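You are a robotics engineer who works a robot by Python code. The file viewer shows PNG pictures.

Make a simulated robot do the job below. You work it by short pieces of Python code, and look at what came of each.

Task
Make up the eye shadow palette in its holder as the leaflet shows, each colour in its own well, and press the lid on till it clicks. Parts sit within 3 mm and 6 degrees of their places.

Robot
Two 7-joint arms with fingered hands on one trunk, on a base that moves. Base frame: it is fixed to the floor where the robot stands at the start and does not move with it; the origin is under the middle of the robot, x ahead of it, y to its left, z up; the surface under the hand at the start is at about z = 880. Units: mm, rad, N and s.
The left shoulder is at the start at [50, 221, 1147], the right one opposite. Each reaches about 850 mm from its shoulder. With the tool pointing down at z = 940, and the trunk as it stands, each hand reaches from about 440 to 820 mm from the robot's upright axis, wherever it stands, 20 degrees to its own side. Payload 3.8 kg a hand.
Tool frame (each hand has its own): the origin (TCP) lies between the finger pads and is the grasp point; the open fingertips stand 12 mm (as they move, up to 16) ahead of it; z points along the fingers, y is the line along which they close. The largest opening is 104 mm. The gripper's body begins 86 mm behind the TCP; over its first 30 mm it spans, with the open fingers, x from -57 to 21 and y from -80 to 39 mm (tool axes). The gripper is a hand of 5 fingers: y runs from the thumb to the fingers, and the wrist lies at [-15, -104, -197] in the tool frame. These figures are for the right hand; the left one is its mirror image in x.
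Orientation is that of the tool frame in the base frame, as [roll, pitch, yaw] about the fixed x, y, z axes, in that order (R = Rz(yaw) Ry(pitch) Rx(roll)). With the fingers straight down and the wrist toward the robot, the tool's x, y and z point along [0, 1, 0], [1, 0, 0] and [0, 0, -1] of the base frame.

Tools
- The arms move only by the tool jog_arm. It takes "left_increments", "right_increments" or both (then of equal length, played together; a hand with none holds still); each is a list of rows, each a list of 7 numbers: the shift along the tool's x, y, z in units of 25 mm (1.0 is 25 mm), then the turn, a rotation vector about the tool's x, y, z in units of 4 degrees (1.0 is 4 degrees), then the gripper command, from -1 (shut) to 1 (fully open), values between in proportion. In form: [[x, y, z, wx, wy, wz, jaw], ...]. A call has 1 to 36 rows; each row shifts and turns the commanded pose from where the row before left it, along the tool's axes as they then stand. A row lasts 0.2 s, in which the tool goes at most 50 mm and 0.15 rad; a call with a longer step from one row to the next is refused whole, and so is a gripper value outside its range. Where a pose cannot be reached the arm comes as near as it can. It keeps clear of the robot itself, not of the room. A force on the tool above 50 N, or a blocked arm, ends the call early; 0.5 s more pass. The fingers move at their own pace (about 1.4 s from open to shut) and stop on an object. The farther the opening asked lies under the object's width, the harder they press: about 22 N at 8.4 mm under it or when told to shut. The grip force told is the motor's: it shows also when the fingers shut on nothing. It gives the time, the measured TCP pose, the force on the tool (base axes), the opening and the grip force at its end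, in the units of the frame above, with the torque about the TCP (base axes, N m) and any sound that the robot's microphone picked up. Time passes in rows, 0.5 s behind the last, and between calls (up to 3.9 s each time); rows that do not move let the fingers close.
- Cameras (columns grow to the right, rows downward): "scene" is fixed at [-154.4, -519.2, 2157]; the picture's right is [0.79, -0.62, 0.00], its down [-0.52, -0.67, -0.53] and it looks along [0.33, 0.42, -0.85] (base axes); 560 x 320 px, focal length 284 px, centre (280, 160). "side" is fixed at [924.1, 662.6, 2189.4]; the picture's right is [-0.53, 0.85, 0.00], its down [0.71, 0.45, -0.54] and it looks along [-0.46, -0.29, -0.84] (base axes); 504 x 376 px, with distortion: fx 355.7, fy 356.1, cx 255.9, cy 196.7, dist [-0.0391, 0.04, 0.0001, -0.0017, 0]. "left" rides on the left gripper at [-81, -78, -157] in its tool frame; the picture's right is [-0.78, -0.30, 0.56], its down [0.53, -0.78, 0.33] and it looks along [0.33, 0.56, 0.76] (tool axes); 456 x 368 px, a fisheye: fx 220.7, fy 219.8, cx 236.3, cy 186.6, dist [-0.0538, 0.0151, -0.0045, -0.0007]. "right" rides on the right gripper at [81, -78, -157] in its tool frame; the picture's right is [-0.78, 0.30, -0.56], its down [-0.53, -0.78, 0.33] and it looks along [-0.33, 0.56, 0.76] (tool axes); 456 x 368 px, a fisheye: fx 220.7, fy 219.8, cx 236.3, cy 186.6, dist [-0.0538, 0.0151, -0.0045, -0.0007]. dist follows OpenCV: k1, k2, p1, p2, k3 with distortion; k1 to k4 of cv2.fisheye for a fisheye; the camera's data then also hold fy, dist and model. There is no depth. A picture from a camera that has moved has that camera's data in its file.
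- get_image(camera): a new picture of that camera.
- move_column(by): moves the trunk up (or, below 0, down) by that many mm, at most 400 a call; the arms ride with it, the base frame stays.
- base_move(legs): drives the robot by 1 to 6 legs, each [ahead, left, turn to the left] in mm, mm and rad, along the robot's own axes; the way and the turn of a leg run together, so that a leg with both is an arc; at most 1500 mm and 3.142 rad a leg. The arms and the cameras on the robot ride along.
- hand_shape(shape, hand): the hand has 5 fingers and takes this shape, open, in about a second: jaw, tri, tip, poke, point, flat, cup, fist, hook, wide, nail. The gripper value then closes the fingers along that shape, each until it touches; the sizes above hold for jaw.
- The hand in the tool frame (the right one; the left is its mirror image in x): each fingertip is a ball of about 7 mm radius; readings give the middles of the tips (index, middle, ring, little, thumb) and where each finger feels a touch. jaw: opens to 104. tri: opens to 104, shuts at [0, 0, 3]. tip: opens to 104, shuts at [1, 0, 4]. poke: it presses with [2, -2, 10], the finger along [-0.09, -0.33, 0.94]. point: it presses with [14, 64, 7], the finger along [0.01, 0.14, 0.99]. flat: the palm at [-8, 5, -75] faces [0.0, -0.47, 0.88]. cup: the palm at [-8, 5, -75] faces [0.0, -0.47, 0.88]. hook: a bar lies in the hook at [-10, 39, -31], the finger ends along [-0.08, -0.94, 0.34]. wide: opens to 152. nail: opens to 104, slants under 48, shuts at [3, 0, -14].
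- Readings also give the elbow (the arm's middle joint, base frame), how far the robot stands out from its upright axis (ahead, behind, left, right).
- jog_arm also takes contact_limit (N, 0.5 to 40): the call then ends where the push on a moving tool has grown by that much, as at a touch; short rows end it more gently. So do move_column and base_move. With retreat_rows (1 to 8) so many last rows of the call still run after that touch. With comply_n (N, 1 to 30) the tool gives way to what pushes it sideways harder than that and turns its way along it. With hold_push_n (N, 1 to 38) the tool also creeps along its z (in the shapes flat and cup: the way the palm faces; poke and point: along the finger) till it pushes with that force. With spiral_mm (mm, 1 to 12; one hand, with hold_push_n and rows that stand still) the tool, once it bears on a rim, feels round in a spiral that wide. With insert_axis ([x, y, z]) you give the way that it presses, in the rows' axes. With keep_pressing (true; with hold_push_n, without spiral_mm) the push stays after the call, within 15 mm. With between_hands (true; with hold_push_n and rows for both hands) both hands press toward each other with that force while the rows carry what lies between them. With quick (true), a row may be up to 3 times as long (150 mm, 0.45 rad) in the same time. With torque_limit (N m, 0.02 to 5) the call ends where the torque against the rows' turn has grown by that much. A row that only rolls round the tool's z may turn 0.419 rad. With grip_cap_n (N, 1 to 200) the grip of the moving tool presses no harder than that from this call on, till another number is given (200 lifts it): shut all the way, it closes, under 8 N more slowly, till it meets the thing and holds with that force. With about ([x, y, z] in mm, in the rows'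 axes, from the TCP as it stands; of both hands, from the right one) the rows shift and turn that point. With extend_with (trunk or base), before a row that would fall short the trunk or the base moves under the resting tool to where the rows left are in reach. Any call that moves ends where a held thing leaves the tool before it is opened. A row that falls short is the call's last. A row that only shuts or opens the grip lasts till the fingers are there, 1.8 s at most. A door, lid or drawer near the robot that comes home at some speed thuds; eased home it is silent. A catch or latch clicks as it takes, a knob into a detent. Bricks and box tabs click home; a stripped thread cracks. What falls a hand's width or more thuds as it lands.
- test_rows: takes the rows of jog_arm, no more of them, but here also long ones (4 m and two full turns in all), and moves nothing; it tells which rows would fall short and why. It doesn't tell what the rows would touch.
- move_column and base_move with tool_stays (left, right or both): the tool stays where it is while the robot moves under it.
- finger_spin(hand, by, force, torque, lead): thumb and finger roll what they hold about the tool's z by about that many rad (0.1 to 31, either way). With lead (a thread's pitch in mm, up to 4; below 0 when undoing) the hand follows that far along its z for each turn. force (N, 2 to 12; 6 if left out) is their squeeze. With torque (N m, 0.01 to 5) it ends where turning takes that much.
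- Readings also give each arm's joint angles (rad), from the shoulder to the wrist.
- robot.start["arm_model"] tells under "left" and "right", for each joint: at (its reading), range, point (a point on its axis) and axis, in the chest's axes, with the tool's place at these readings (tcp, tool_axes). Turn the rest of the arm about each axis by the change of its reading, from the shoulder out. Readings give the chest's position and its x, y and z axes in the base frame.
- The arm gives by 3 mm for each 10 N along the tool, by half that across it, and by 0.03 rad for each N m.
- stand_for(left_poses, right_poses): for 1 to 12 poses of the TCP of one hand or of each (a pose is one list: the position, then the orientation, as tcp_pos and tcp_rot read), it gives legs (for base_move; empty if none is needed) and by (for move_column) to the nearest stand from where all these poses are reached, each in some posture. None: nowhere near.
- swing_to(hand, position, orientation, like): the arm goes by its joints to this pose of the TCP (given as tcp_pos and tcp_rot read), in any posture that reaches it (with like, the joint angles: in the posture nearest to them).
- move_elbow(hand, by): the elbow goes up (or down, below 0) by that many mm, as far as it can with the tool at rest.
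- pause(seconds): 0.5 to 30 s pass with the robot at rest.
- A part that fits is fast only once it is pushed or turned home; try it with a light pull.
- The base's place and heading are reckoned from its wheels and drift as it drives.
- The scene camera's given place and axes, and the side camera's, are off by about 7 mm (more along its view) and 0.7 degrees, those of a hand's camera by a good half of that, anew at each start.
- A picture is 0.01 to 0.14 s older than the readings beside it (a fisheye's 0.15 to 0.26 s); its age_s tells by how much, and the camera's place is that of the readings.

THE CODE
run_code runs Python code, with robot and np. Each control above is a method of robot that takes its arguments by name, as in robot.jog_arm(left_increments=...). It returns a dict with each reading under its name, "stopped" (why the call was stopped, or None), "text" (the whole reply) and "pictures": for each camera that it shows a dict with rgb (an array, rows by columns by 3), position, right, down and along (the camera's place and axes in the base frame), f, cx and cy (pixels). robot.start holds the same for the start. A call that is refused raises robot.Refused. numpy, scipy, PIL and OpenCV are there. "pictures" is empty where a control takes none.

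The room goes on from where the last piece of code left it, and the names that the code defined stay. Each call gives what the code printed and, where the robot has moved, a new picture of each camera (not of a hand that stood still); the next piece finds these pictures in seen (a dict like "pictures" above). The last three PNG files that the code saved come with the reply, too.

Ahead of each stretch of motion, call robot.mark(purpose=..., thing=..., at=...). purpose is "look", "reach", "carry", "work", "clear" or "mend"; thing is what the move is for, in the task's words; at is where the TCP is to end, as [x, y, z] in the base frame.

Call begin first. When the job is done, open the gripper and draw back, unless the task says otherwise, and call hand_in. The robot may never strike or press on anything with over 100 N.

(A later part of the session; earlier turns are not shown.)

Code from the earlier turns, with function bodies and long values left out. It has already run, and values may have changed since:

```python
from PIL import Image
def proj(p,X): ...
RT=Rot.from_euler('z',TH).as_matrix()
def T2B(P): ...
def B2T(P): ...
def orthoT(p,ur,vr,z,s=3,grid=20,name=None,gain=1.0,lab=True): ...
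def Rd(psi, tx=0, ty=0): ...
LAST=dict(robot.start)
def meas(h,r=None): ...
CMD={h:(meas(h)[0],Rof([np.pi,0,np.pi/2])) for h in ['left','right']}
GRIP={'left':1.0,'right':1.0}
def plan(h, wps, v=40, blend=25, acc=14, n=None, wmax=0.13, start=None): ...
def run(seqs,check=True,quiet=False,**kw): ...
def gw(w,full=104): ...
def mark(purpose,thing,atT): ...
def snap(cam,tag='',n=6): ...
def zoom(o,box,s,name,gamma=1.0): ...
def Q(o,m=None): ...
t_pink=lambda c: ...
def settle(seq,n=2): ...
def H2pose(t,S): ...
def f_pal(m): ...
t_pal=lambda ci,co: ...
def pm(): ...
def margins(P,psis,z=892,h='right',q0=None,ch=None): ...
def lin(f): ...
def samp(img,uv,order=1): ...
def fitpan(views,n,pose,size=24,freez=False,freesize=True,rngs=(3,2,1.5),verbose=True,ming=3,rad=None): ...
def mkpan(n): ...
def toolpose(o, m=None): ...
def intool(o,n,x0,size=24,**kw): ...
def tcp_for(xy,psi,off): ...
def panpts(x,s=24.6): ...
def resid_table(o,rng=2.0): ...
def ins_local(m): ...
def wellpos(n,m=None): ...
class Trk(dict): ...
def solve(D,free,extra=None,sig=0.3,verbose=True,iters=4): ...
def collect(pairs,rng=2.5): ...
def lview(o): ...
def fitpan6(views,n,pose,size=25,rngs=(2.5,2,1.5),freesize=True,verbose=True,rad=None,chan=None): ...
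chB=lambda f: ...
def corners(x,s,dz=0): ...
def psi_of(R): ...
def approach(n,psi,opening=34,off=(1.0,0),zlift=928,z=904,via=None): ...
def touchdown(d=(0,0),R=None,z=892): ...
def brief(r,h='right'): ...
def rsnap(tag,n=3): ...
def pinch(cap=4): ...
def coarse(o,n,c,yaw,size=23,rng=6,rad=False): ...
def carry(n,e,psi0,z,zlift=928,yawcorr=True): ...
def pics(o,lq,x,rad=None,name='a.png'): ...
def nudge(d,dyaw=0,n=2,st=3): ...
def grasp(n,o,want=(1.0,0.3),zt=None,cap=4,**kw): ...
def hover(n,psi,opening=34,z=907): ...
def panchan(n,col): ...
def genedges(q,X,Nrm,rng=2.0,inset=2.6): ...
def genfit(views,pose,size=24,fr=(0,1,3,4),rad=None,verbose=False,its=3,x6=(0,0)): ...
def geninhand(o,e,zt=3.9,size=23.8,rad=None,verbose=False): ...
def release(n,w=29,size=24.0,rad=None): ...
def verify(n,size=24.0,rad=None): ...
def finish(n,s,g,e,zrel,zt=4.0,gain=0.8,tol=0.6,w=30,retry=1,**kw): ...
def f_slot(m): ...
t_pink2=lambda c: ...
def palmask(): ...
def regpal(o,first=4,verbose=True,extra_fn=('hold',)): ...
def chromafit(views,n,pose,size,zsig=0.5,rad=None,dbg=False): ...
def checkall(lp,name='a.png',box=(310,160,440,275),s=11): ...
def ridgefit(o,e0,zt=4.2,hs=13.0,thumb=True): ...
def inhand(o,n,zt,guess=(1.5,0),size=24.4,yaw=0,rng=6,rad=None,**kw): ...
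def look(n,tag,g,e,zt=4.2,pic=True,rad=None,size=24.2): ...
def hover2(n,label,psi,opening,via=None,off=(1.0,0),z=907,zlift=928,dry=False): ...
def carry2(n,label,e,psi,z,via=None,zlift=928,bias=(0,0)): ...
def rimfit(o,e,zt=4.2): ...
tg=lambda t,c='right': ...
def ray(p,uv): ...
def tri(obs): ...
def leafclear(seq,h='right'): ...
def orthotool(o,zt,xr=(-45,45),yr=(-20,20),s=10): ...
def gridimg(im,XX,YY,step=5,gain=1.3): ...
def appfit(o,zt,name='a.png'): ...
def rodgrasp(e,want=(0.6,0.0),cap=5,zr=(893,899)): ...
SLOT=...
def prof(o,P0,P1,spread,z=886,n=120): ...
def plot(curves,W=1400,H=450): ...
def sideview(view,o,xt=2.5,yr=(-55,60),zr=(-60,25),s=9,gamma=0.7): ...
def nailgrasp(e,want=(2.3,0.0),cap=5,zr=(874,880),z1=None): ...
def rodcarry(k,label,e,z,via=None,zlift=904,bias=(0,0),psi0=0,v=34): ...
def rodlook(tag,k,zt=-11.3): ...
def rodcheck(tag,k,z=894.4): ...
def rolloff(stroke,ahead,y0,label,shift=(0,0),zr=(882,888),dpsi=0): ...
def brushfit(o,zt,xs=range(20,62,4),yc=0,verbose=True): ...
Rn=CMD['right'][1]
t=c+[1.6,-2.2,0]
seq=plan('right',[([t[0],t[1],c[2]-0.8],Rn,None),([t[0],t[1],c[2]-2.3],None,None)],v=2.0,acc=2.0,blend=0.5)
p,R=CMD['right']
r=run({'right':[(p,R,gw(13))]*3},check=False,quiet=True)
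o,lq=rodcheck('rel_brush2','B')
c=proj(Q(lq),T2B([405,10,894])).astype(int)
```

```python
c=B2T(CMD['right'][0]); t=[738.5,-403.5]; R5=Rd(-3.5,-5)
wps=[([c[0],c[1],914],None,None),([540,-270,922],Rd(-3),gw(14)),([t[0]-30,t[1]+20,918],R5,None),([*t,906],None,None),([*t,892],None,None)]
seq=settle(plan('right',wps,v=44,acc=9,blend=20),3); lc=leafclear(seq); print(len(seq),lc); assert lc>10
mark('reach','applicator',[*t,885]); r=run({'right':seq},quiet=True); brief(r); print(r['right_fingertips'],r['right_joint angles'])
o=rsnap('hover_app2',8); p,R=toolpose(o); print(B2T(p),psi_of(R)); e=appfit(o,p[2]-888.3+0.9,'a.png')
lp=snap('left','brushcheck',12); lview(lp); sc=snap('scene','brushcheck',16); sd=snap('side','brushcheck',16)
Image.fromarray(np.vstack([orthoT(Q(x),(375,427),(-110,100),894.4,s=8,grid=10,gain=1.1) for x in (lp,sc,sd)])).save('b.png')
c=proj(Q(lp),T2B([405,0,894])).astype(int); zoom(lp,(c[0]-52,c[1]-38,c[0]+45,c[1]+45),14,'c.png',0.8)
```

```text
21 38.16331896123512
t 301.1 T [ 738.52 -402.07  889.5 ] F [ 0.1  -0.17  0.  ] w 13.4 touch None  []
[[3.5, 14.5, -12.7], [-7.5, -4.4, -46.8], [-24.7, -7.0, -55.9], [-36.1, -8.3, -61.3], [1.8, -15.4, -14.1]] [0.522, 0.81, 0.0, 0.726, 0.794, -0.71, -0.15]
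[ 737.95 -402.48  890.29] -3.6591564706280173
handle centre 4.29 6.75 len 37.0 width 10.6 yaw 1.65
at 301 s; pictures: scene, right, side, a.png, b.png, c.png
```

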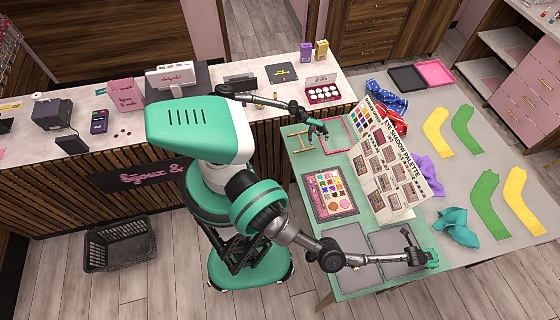

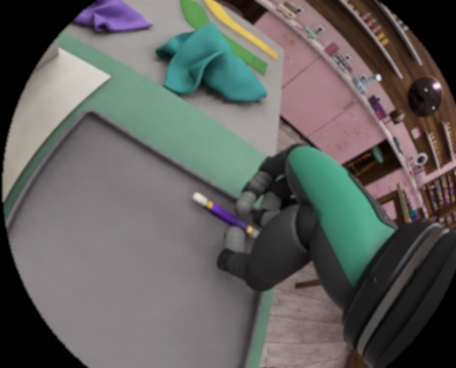

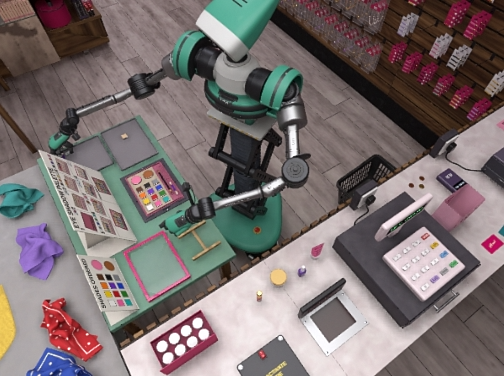

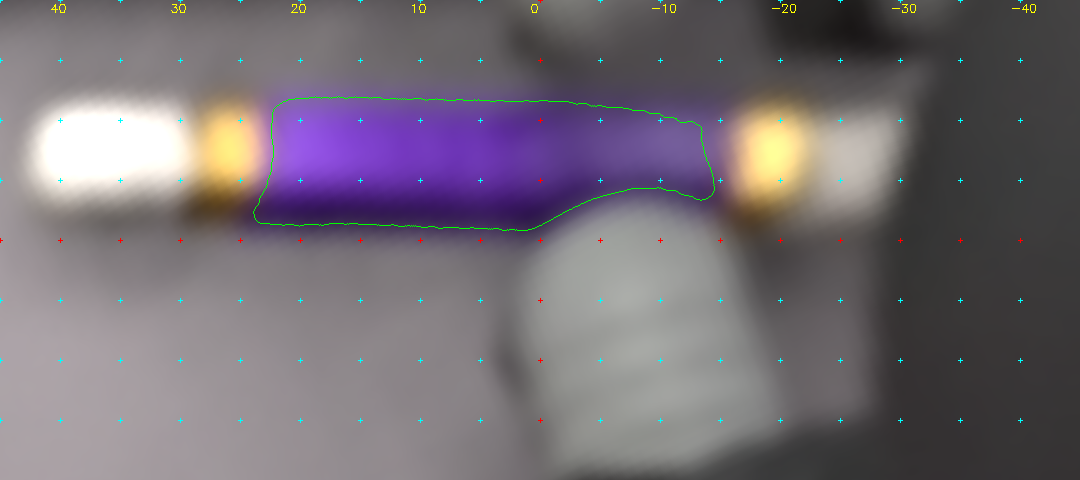

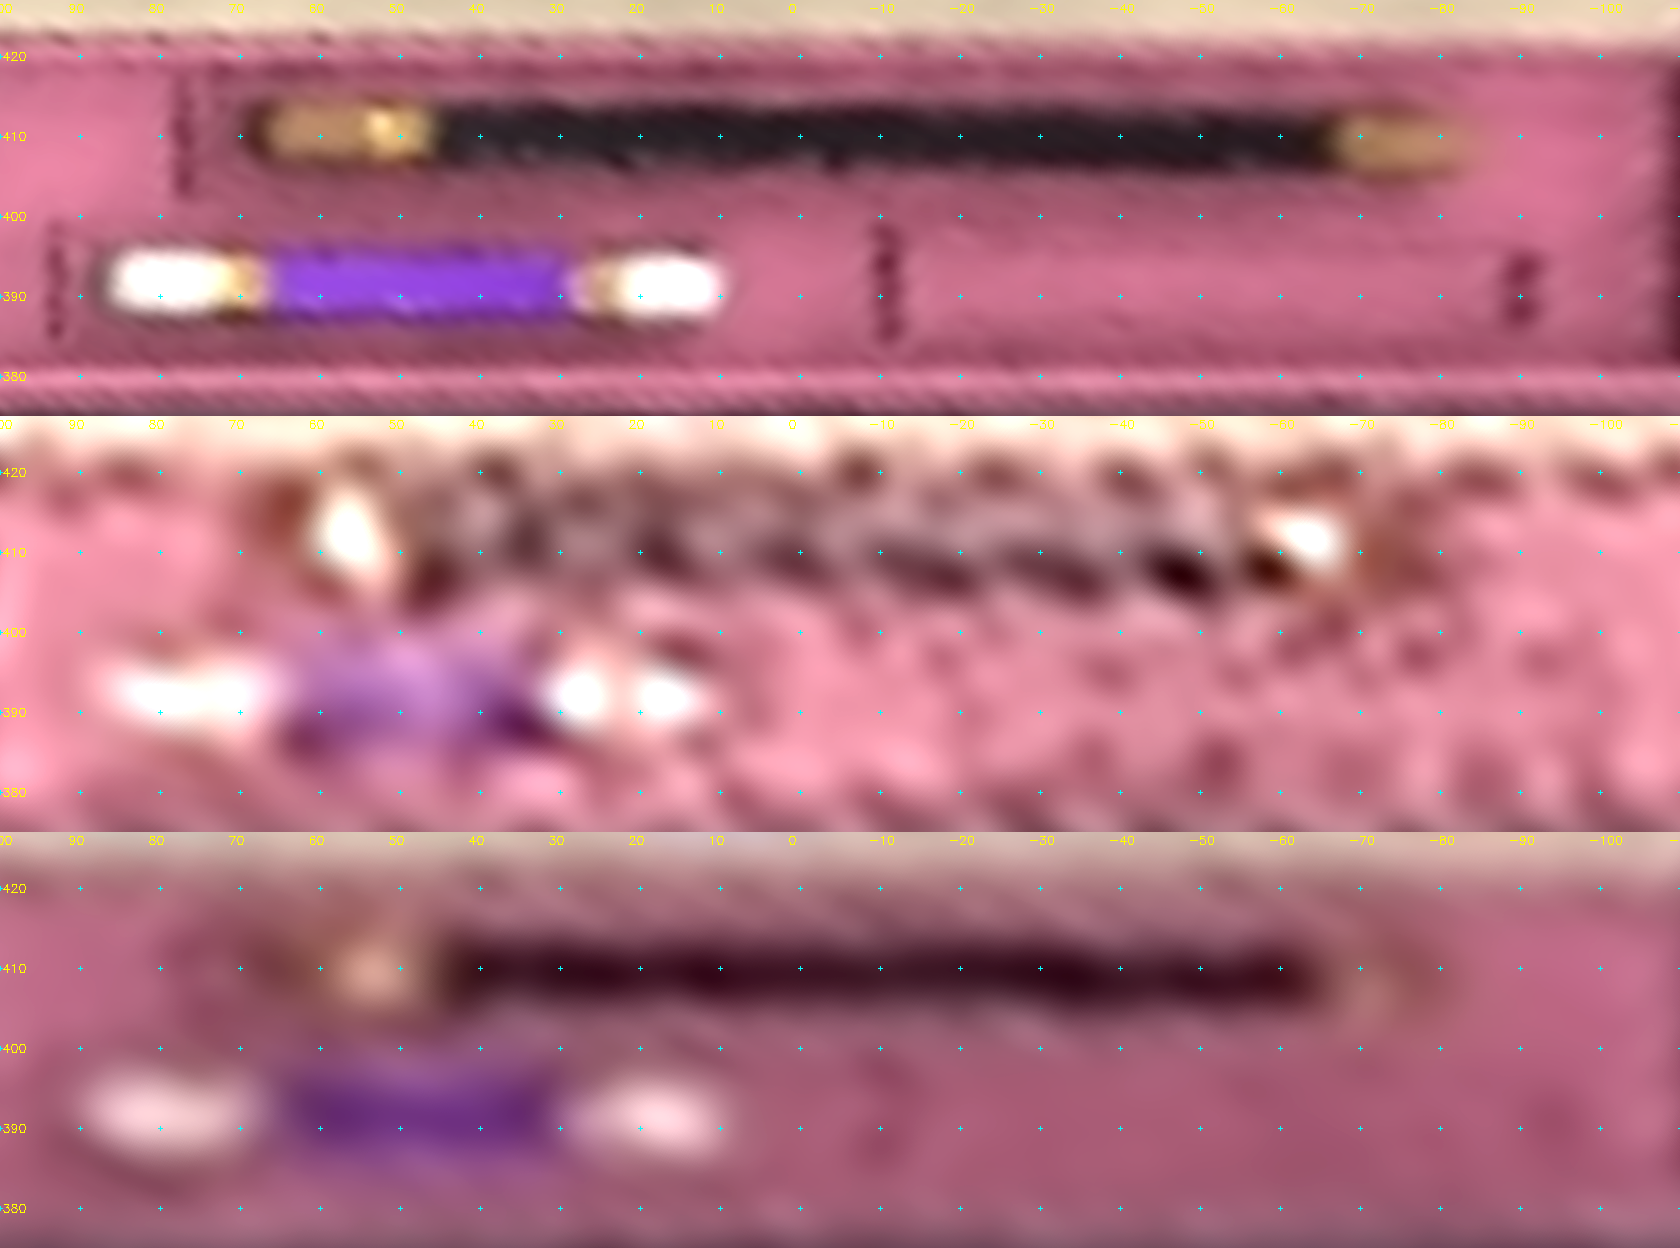

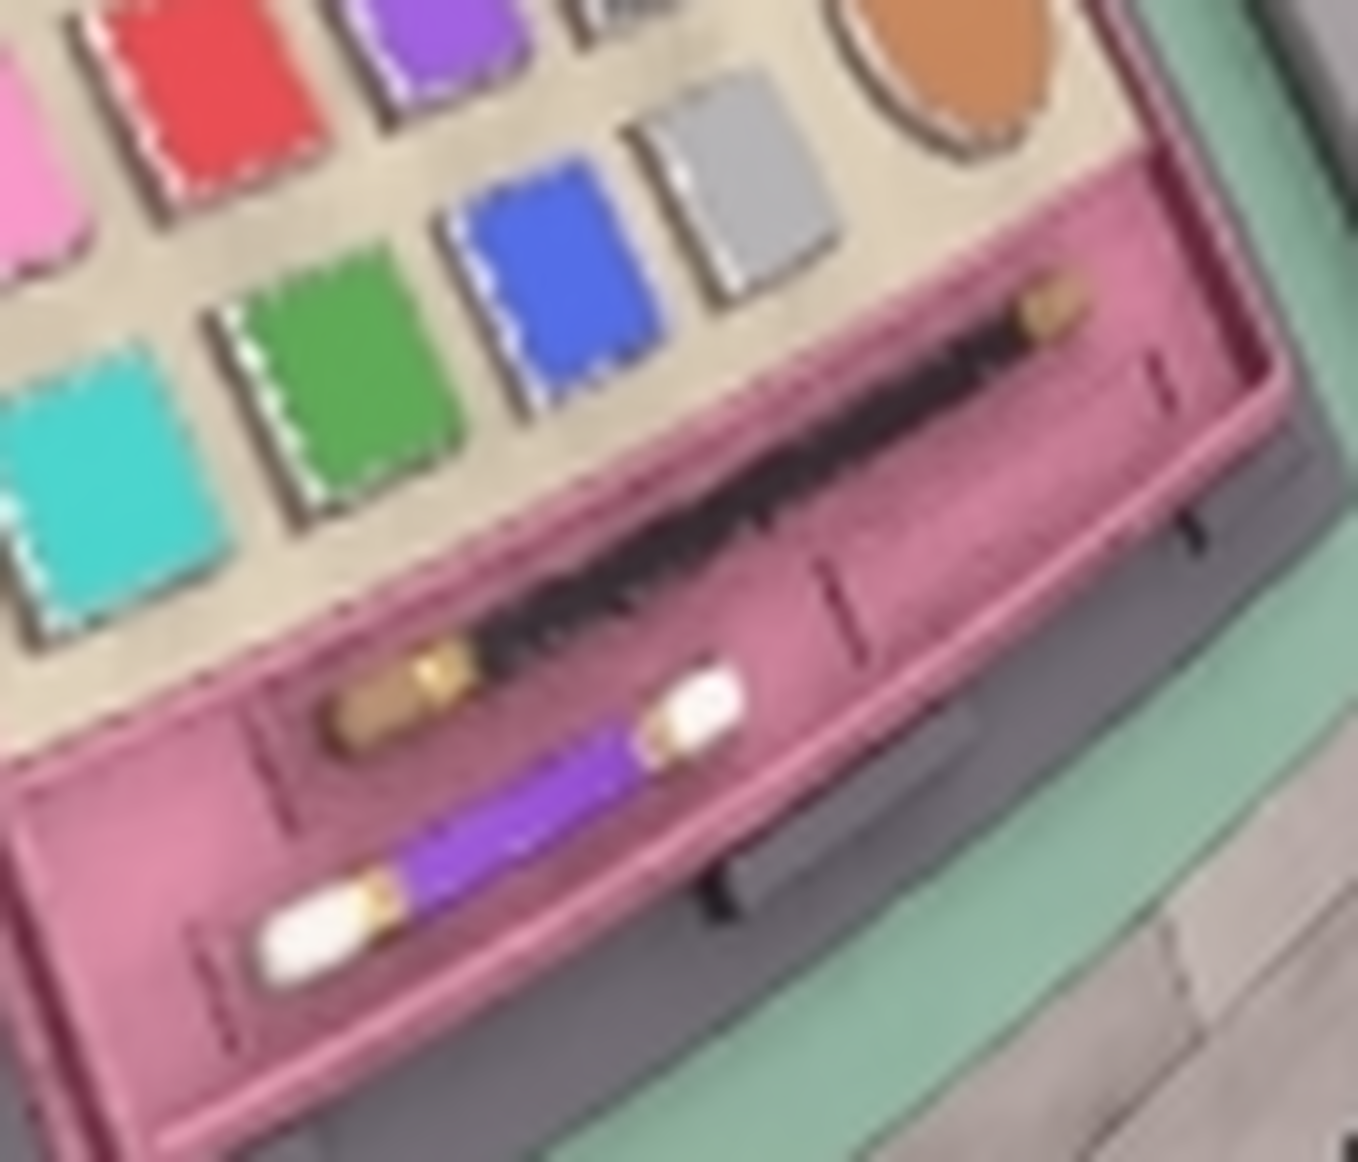

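```python
R5=CMD['right'][1]; Rt=RT.T@Rd(-3.5); c=B2T(CMD['right'][0])+Rt@[2.7,-3.3,0]; ydir=Rt[:,1]
r=run({'right':plan('right',[([c[0],c[1],c[2]-1],None,None),([c[0],c[1],881],None,None)],v=2.3,acc=2.3,blend=1.0)},contact_limit=1.8,quiet=True); brief(r)
z=meas('right')[0][2]; c[2]=z; CMD['right']=(T2B(c),R5)
assert r.get('right_touch') and r['right_touch'][0] is not None and 882<z<887
a=c-38*ydir+[0,0,-0.9]; mark('work','applicator',a)
r=run({'right':settle(plan('right',[(a,None,None)],v=6,acc=3),1)},quiet=True); brief(r); print(r['right_fingertips'])
o=rsnap('rolled_app2',6); p,R=toolpose(o); print(B2T(p),psi_of(R))
orthoT(Q(o),(680,780),(-460,-340),888,s=7,grid=10,gain=1.4,name='a.png');
```

```text
t 303.0 T [ 734.75 -400.46  883.8 ] F [ 0.57 -0.3   0.2 ] w 14.4 touch [[6.8, 10.1, -6.3], None, None, None, None] STOP []
t 304.9 T [ 695.5  -398.05  883.8 ] F [-0.16 -0.62  0.  ] w 14.4 touch None  []
[[3.0, 15.0, -14.1], [-8.1, -2.9, -46.6], [-24.7, -7.0, -55.9], [-36.1, -8.3, -61.3], [1.8, -15.4, -14.1]]
[ 696.05 -399.37  884.02] -3.653890956295867
at 305 s; pictures: scene, right, side, a.png
```

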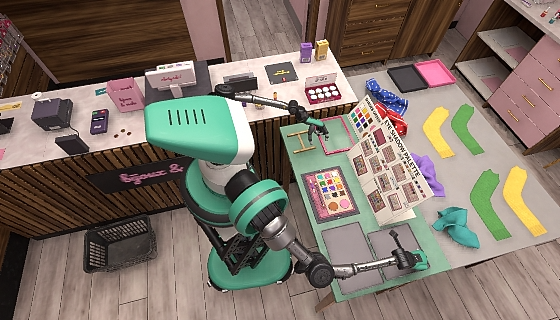

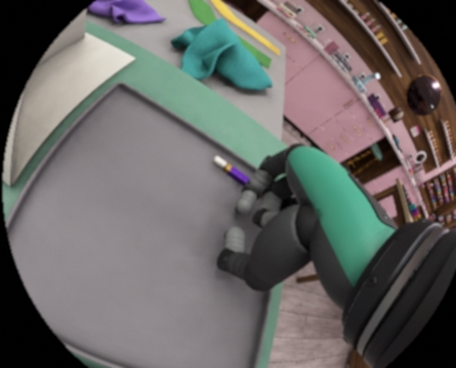

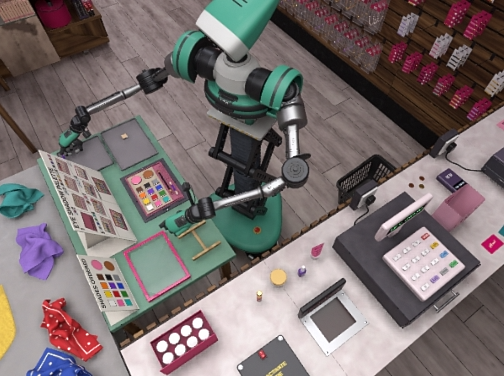

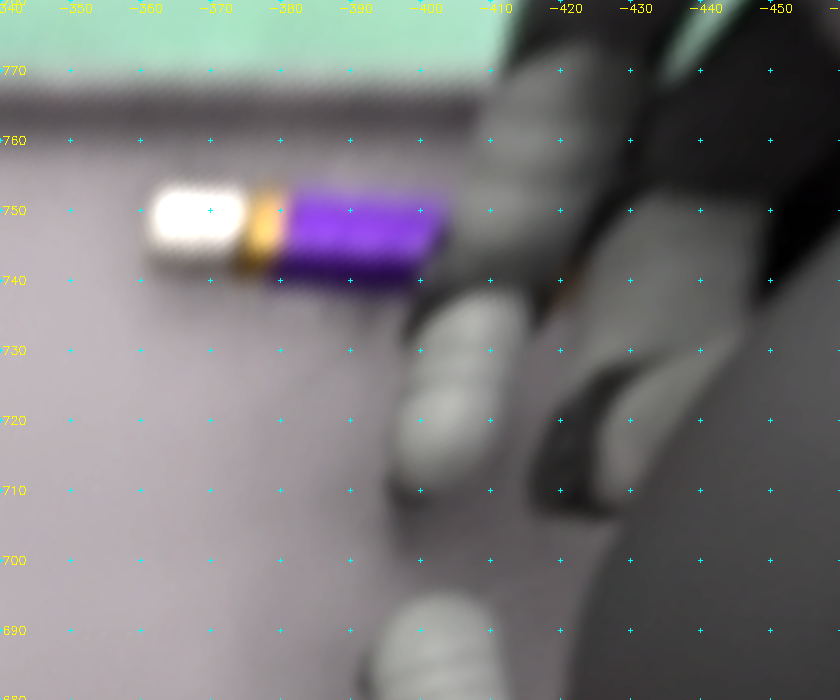

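```python
c0=B2T(CMD['right'][0]); mark('mend','applicator',[700,-398,883])
s=plan('right',[([c0[0]+6,c0[1]-0.4,888.5],None,None),([c[0]+0.2,c[1],888.5],None,None),([c[0]+0.3,c[1],884.3],None,None)],v=12,acc=4,blend=4)
r=run({'right':s},quiet=True); brief(r)
p0,R=CMD['right']; a=B2T(p0)-36*ydir
seq=[(p0,R,GRIP['right'])]*3+plan('right',[(a,None,None)],v=5.5,acc=3)
r=run({'right':seq},hold_push_n=3,quiet=True); brief(r); print(r['right_fingertips'],r['stopped'])
o=rsnap('rolled_app2',6); p,R=toolpose(o); print(B2T(p),psi_of(R))
orthoT(Q(o),(680,780),(-460,-340),888,s=7,grid=10,gain=1.4,name='a.png');
```

```text
t 306.7 T [ 734.53 -401.21  885.8 ] F [ 0.13 -0.05 -0.1 ] w 14.4 touch None  []
t 309.2 T [ 697.62 -398.87  879.4 ] F [ 0.26 -0.1  -0.6 ] w 14.4 touch None  []
[[2.8, 13.8, -13.9], [-8.1, -2.9, -46.6], [-24.7, -7.0, -55.9], [-36.1, -8.3, -61.3], [1.8, -15.4, -14.1]] None
[ 699.62 -399.83  880.67] -3.5794321328276437
at 309 s; pictures: scene, side, a.png
```

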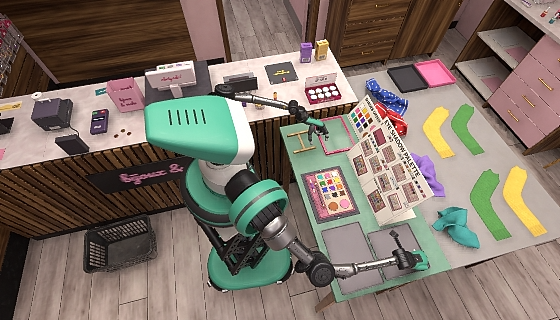

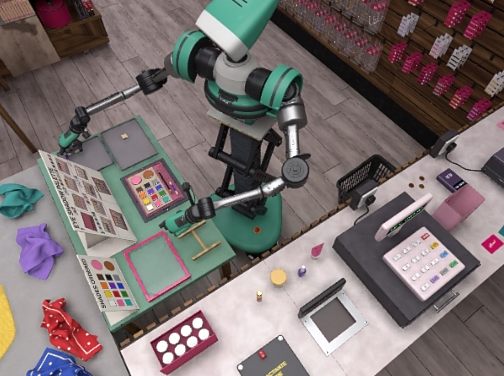

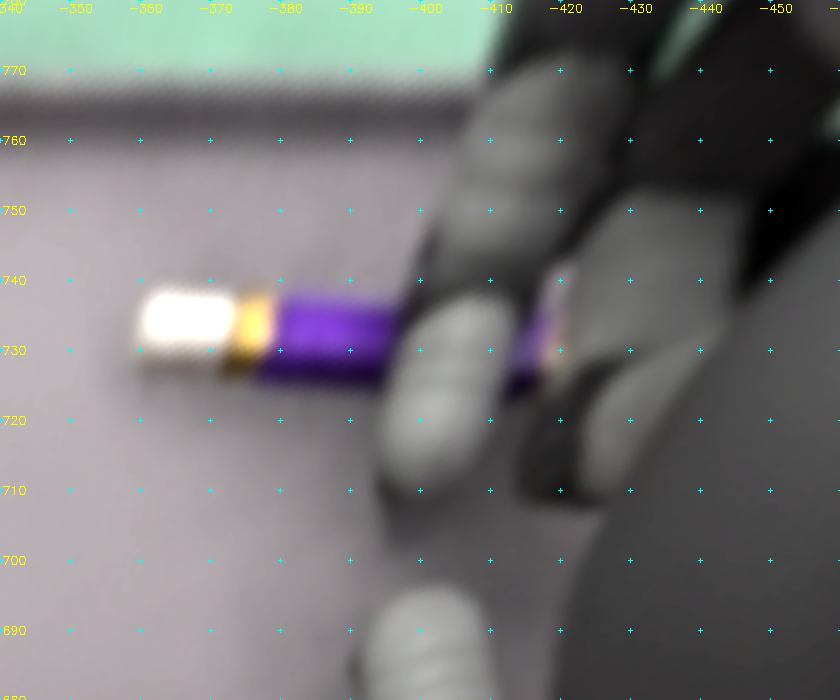

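```python
c0=B2T(CMD['right'][0]); mark('reach','applicator',[722,-399,877])
s=plan('right',[([c0[0]+1,c0[1],891],None,None),([727,-400,892],Rd(-3.3),gw(15)),([727.5,-400,890.5],None,None)],v=10,acc=4,blend=5)
r=run({'right':settle(s,3)},quiet=True); brief(r); print(r['right_fingertips'])
o=rsnap('hover_app2b',6); p,R=toolpose(o); print(B2T(p),psi_of(R)); e=appfit(o,p[2]-888.3,'b.png')
orthoT(Q(o),(680,780),(-460,-340),888,s=7,grid=10,gain=1.4,name='a.png');
```

```text
t 311.3 T [ 726.82 -399.6   892.1 ] F [ 0.26 -0.1   0.3 ] w 14.4 touch None  []
[[2.8, 13.8, -13.9], [-8.1, -2.9, -46.6], [-24.7, -7.0, -55.9], [-36.1, -8.3, -61.3], [1.8, -15.4, -14.1]]
[ 728.93 -399.57  890.76] -3.5765203845484757
handle centre 3.18 3.75 len 37.3 width 10.1 yaw 5.03
at 311 s; pictures: scene, right, side, b.png, a.png
```

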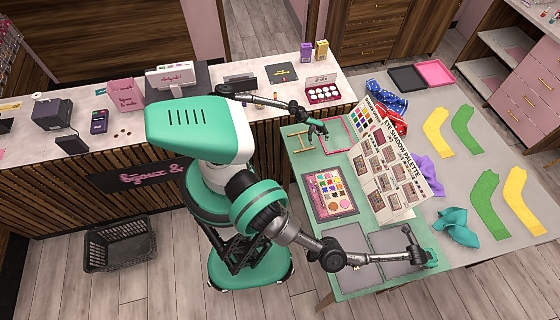

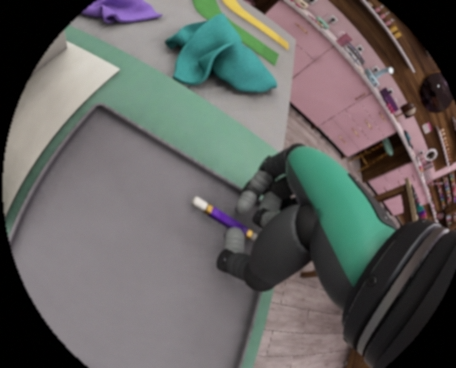

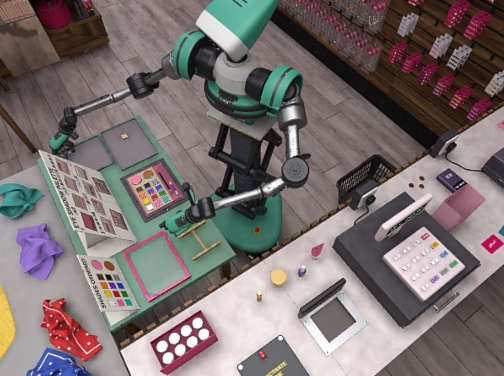

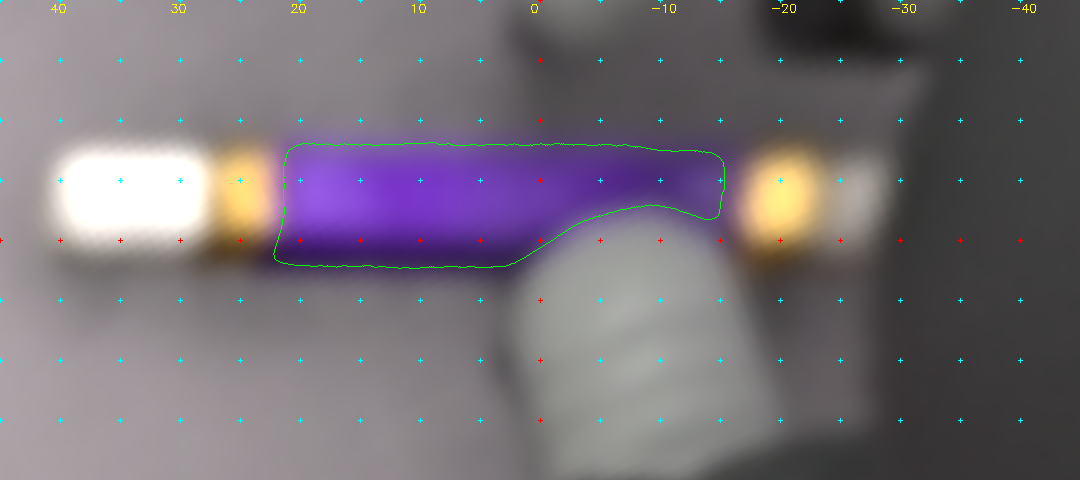

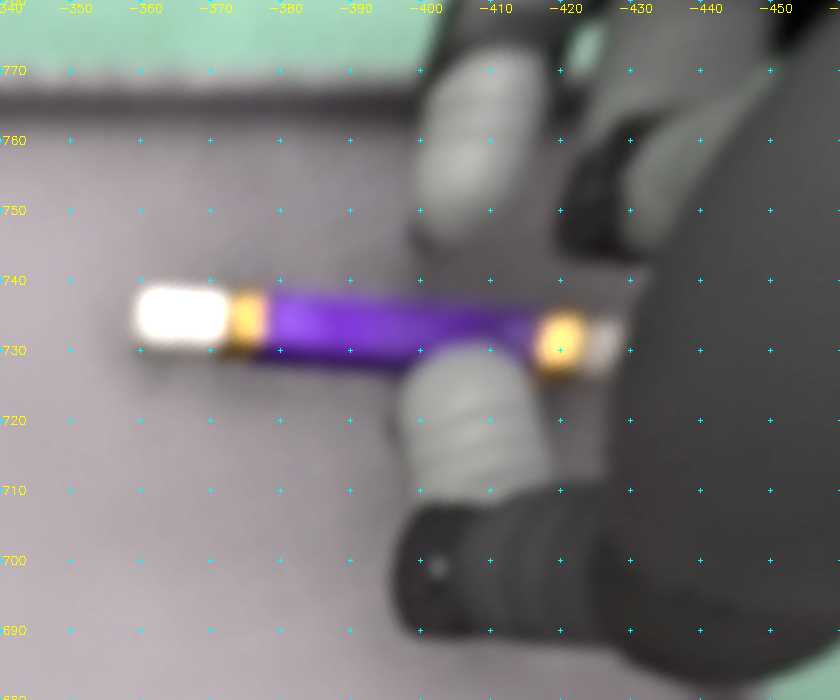

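```python
Rn=CMD['right'][1]; Rt=RT.T@Rn; c=B2T(CMD['right'][0])+Rt@[1.5,0.9,0]; ydir=Rt[:,1]
r=run({'right':plan('right',[([c[0],c[1],c[2]-2],None,None),([c[0],c[1],872],None,None)],v=3.5,acc=3,blend=1.5)},contact_limit=2.2,quiet=True); brief(r)
z=meas('right')[0][2]; c[2]=z; CMD['right']=(T2B(c),Rn); print(z)
if z<881.5:
    seq=plan('right',[(c-5*ydir,None,None)],v=2,acc=2); seq=settle(seq,1)
    r=run({'right':seq},hold_push_n=2,quiet=True,check=False); brief(r)
    z=meas('right')[0][2]; CMD['right']=(T2B([*(c-5*ydir)[:2],z]),Rn)
    if z<878.6:
        p,R=CMD['right']; r=run({'right':[(p,R,-1)]},grip_cap_n=5,hold_push_n=3,check=False,quiet=True); brief(r); print(LAST['right_fingertips'],r['right_grip_force'])
g=rsnap('grip_app2',5); e=appfit(g,-11.8); zoom(g,(175,170,285,280),10,'b.png',0.7)
```

```text
t 313.0 T [ 730.39 -397.8   880.8 ] F [-0.54 -0.02  1.3 ] w 14.1 touch [[0.2, 35.1, -16.5], None, None, None, None] STOP []
880.8
t 314.2 T [ 724.94 -397.59  878.  ] F [-0.09 -0.04  0.5 ] w 14.1 touch [[7.4, 10.2, -6.5], None, None, None, None]  []
t 315.9 T [ 725.07 -398.62  876.7 ] F [-0.57 -0.69  2.8 ] w 4.5 touch [[4.3, 5.8, -11.2], None, None, None, [2.9, -5.2, -14.9]]  []
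[[3.7, 7.8, -13.8], [-8.3, -3.0, -56.7], [-25.1, -6.7, -62.6], [-35.9, -7.1, -68.8], [2.6, -11.1, -16.7]] 5.6
handle centre 0.89 0.08 len 38.9 width 7.7 yaw 2.96
at 316 s; pictures: scene, right, side, a.png, b.png
```

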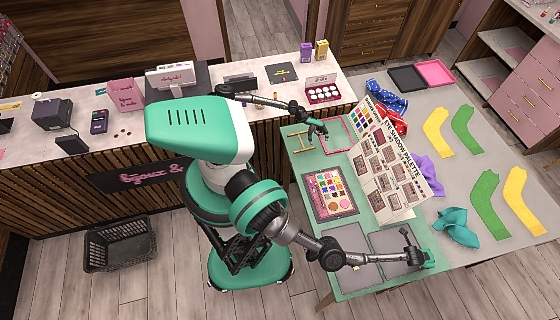

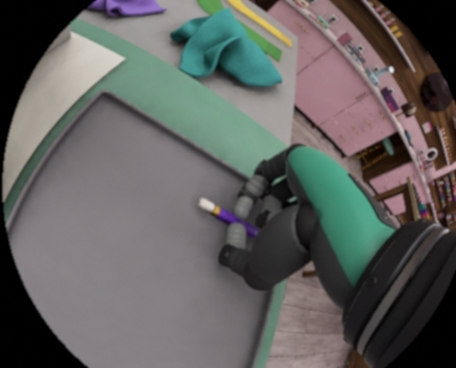

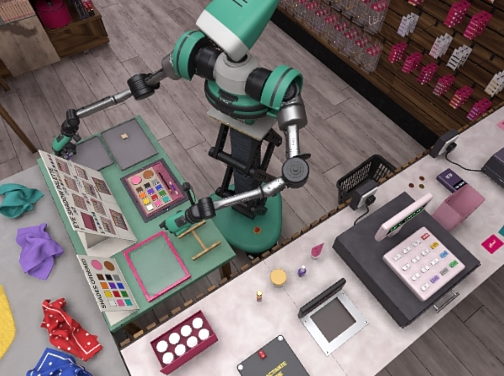

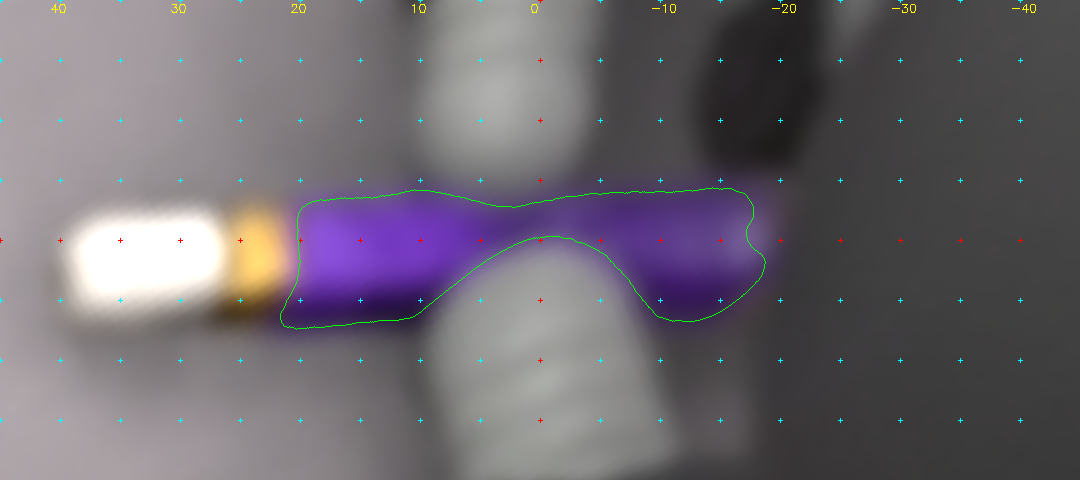

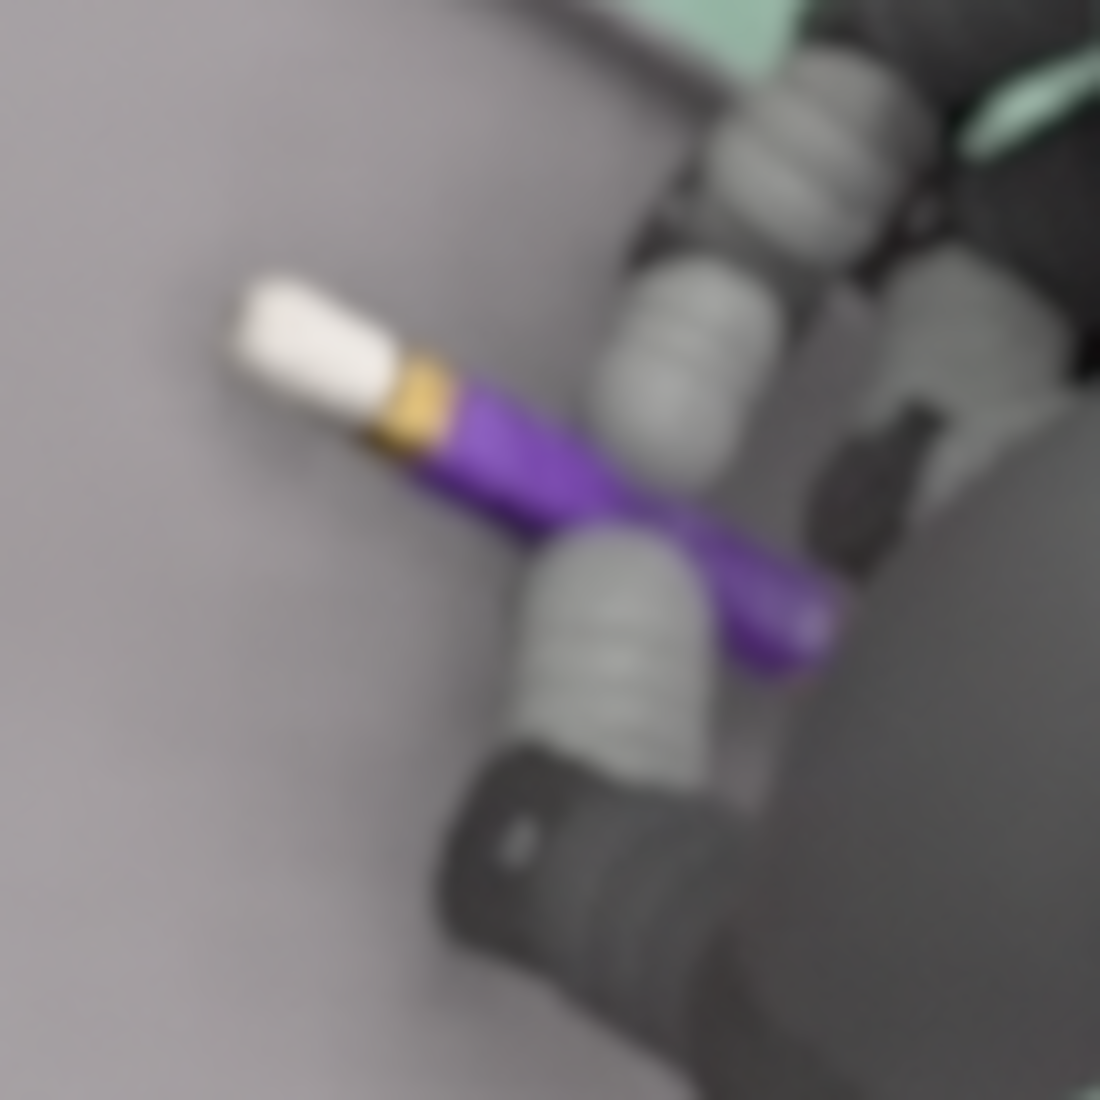

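```python
e=np.array([3.5,-1.5,2.0]); psi=-e[2]; R5=Rd(psi,-5); d=(RT.T@R5)@[e[0],e[1],-12.7]; t=SLOT['R']-d[:2]+[0,0]; c=B2T(CMD['right'][0])
wps=[([*c[:2],906],CMD['right'][1],None),([520,-265,909],Rd(psi,-2),None),([420,-130,909],R5,None),([*t,907],None,None),([*t,898],None,None)]
seq=settle(plan('right',wps,v=36,acc=4.5,blend=16),3); lc=leafclear(seq); print(len(seq),lc,t); assert lc>10
mark('carry','applicator',[*t,891]); r=run({'right':seq},quiet=True); brief(r); print(r['stopped'],r['right_fingertips'])
o,lq=rodlook('above_app2','R',zt=-12.5)
```

```text
27 37.233368131754716 [393.64 -61.86]
t 321.4 T [394.07 -60.43 895.1 ] F [ 0.19  0.11 -0.14] w 4.0 touch [[2.0, 3.4, -12.6], None, None, None, [1.8, -4.9, -14.1]]  []
None [[4.0, 8.0, -13.3], [-7.7, -3.1, -57.8], [-25.5, -4.4, -63.9], [-35.2, -7.1, -69.2], [3.0, -11.4, -15.1]]
tool [392.95 -61.19 894.19] psi -2.16 cmd [393.64 -61.86 898.  ]
at 321 s; pictures: scene, right, side, a.png, b.png, c.png
```

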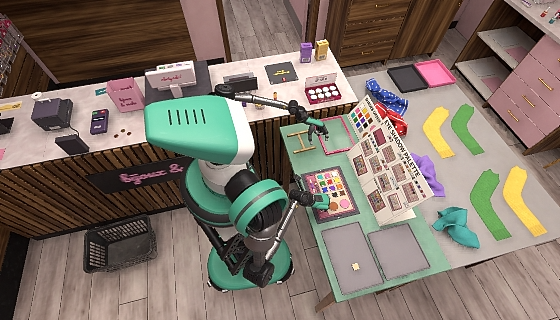

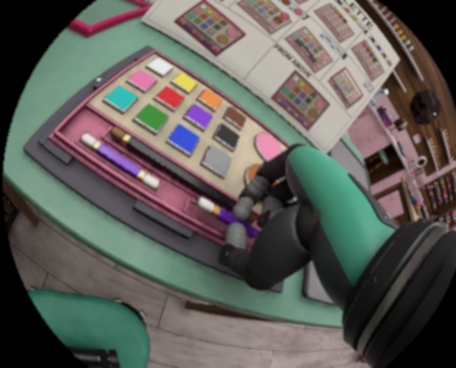

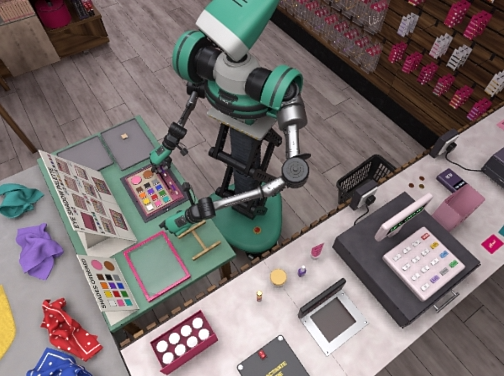

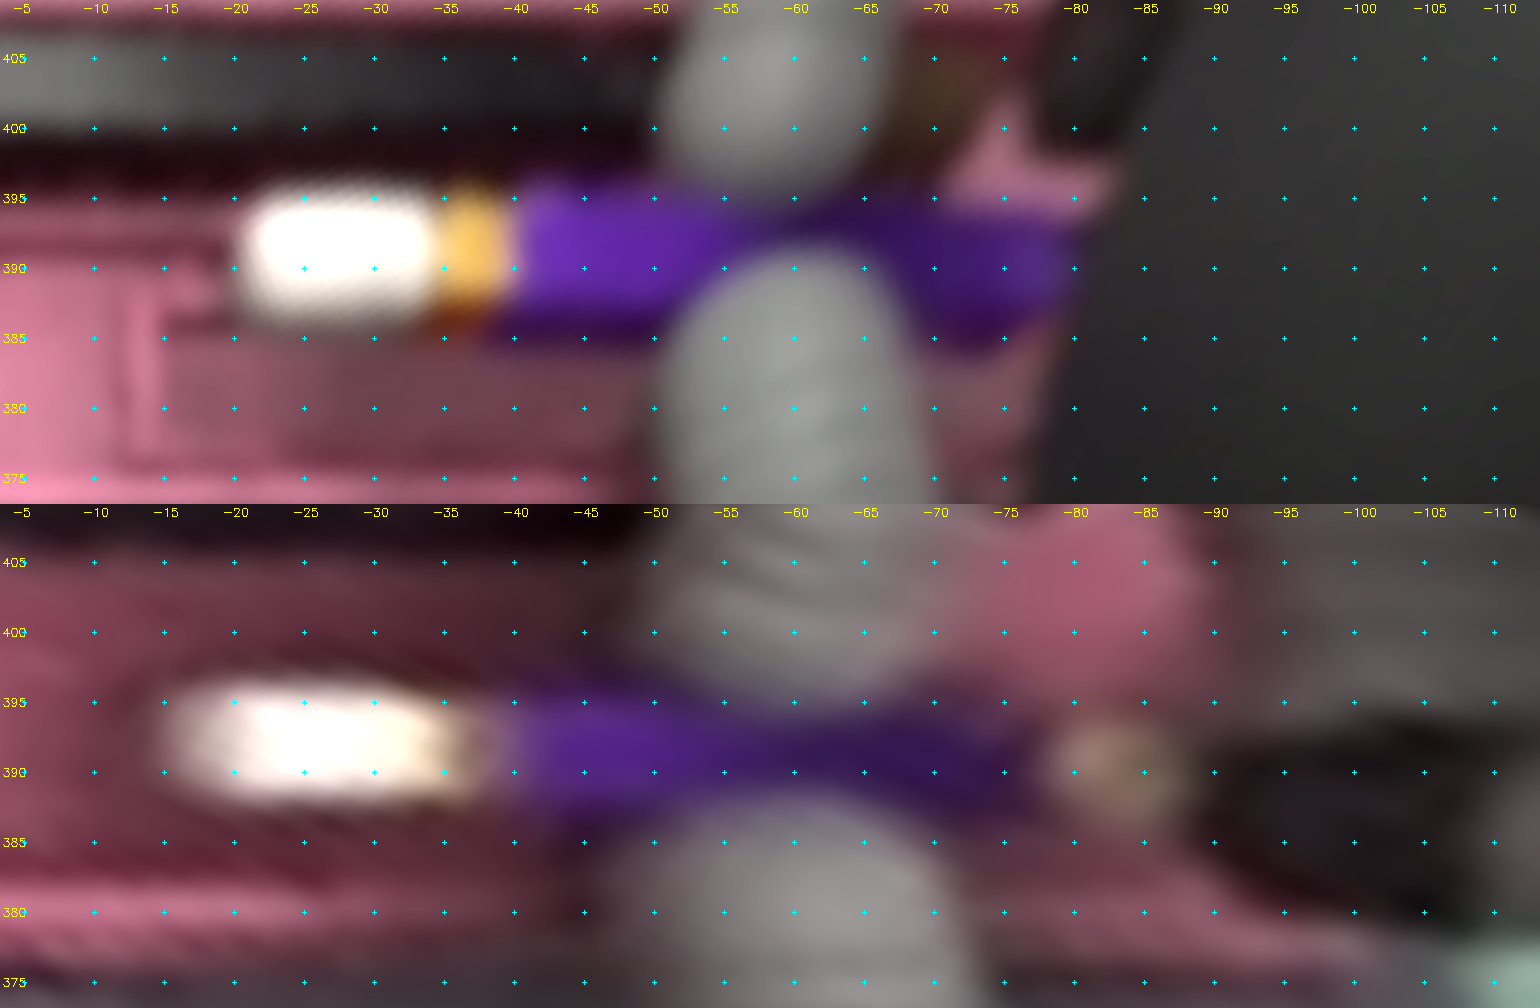

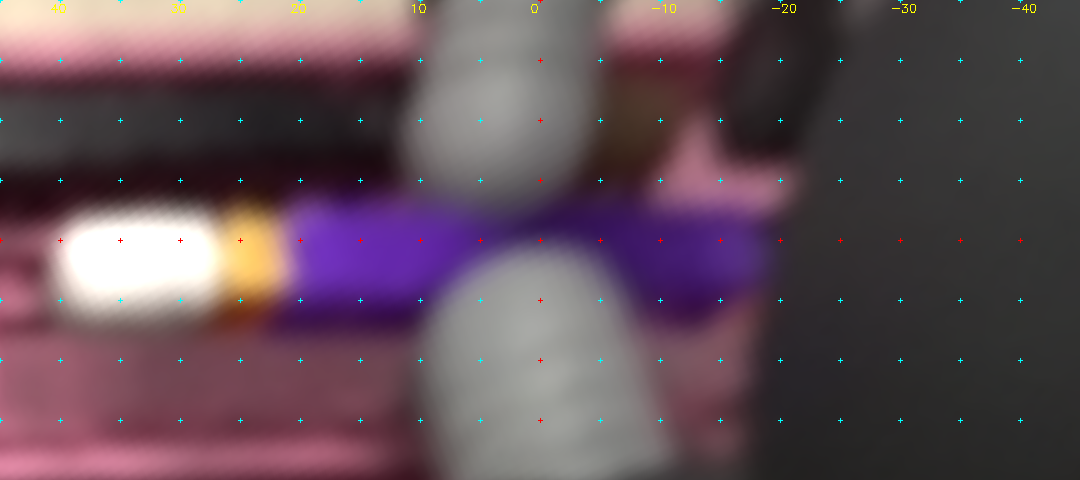

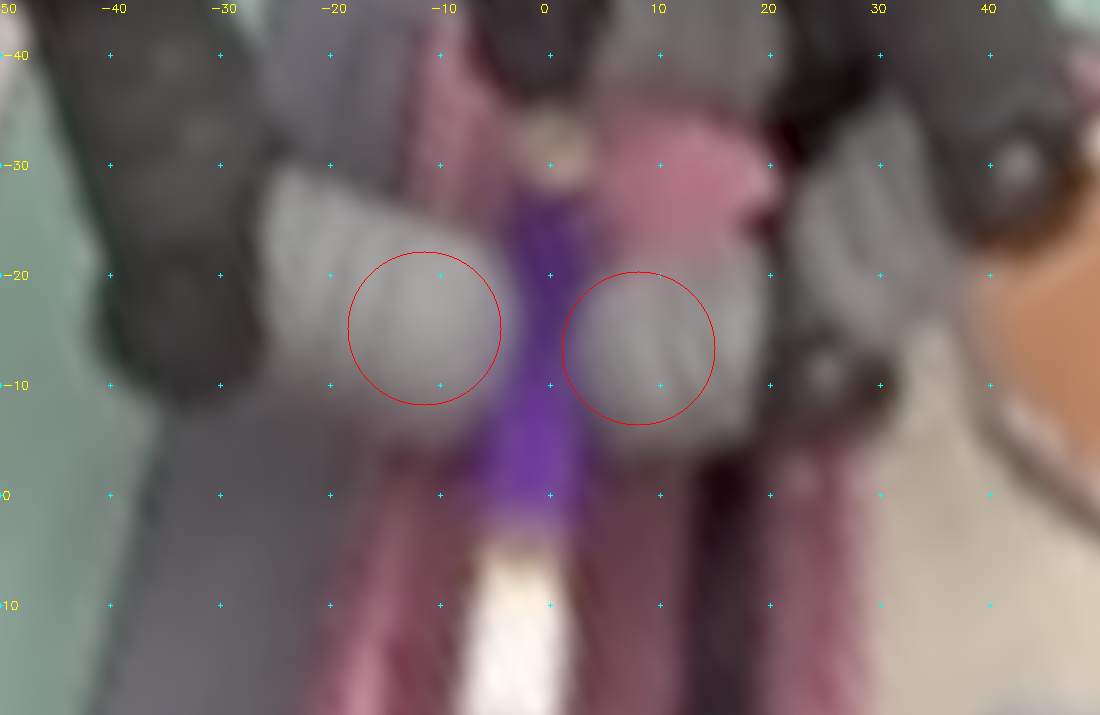

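```python
c=B2T(CMD['right'][0]); Rn=Rd(-2+1.7,-5); t=c+[0.5,-0.45,0]
seq=plan('right',[([t[0],t[1],c[2]-1.5],Rn,None),([t[0],t[1],c[2]-3.8],None,None)],v=2.0,acc=2.0,blend=0.5)
r=run({'right':settle(seq,2)},contact_limit=1.6,quiet=True,check=False); brief(r); print(r['stopped'],r['right_fingertips'])
if r['stopped']: CMD['right']=(T2B([t[0],t[1],meas('right')[0][2]]),Rn)
o,lq=rodlook('low_app2','R',zt=-11.8)
```

```text
t 322.6 T [394.47 -60.58 892.7 ] F [0.33 0.45 0.14] w 4.0 touch [[2.7, 3.1, -13.6], None, None, None, [1.6, -5.7, -14.6]]  []
None [[4.0, 8.0, -13.3], [-7.7, -3.1, -57.8], [-25.5, -4.4, -63.9], [-35.2, -7.1, -69.2], [3.0, -11.4, -15.1]]
tool [393.18 -61.19 891.44] psi -0.64 cmd [394.14 -62.31 894.2 ]
at 323 s; pictures: scene, side, a.png, b.png, c.png
```

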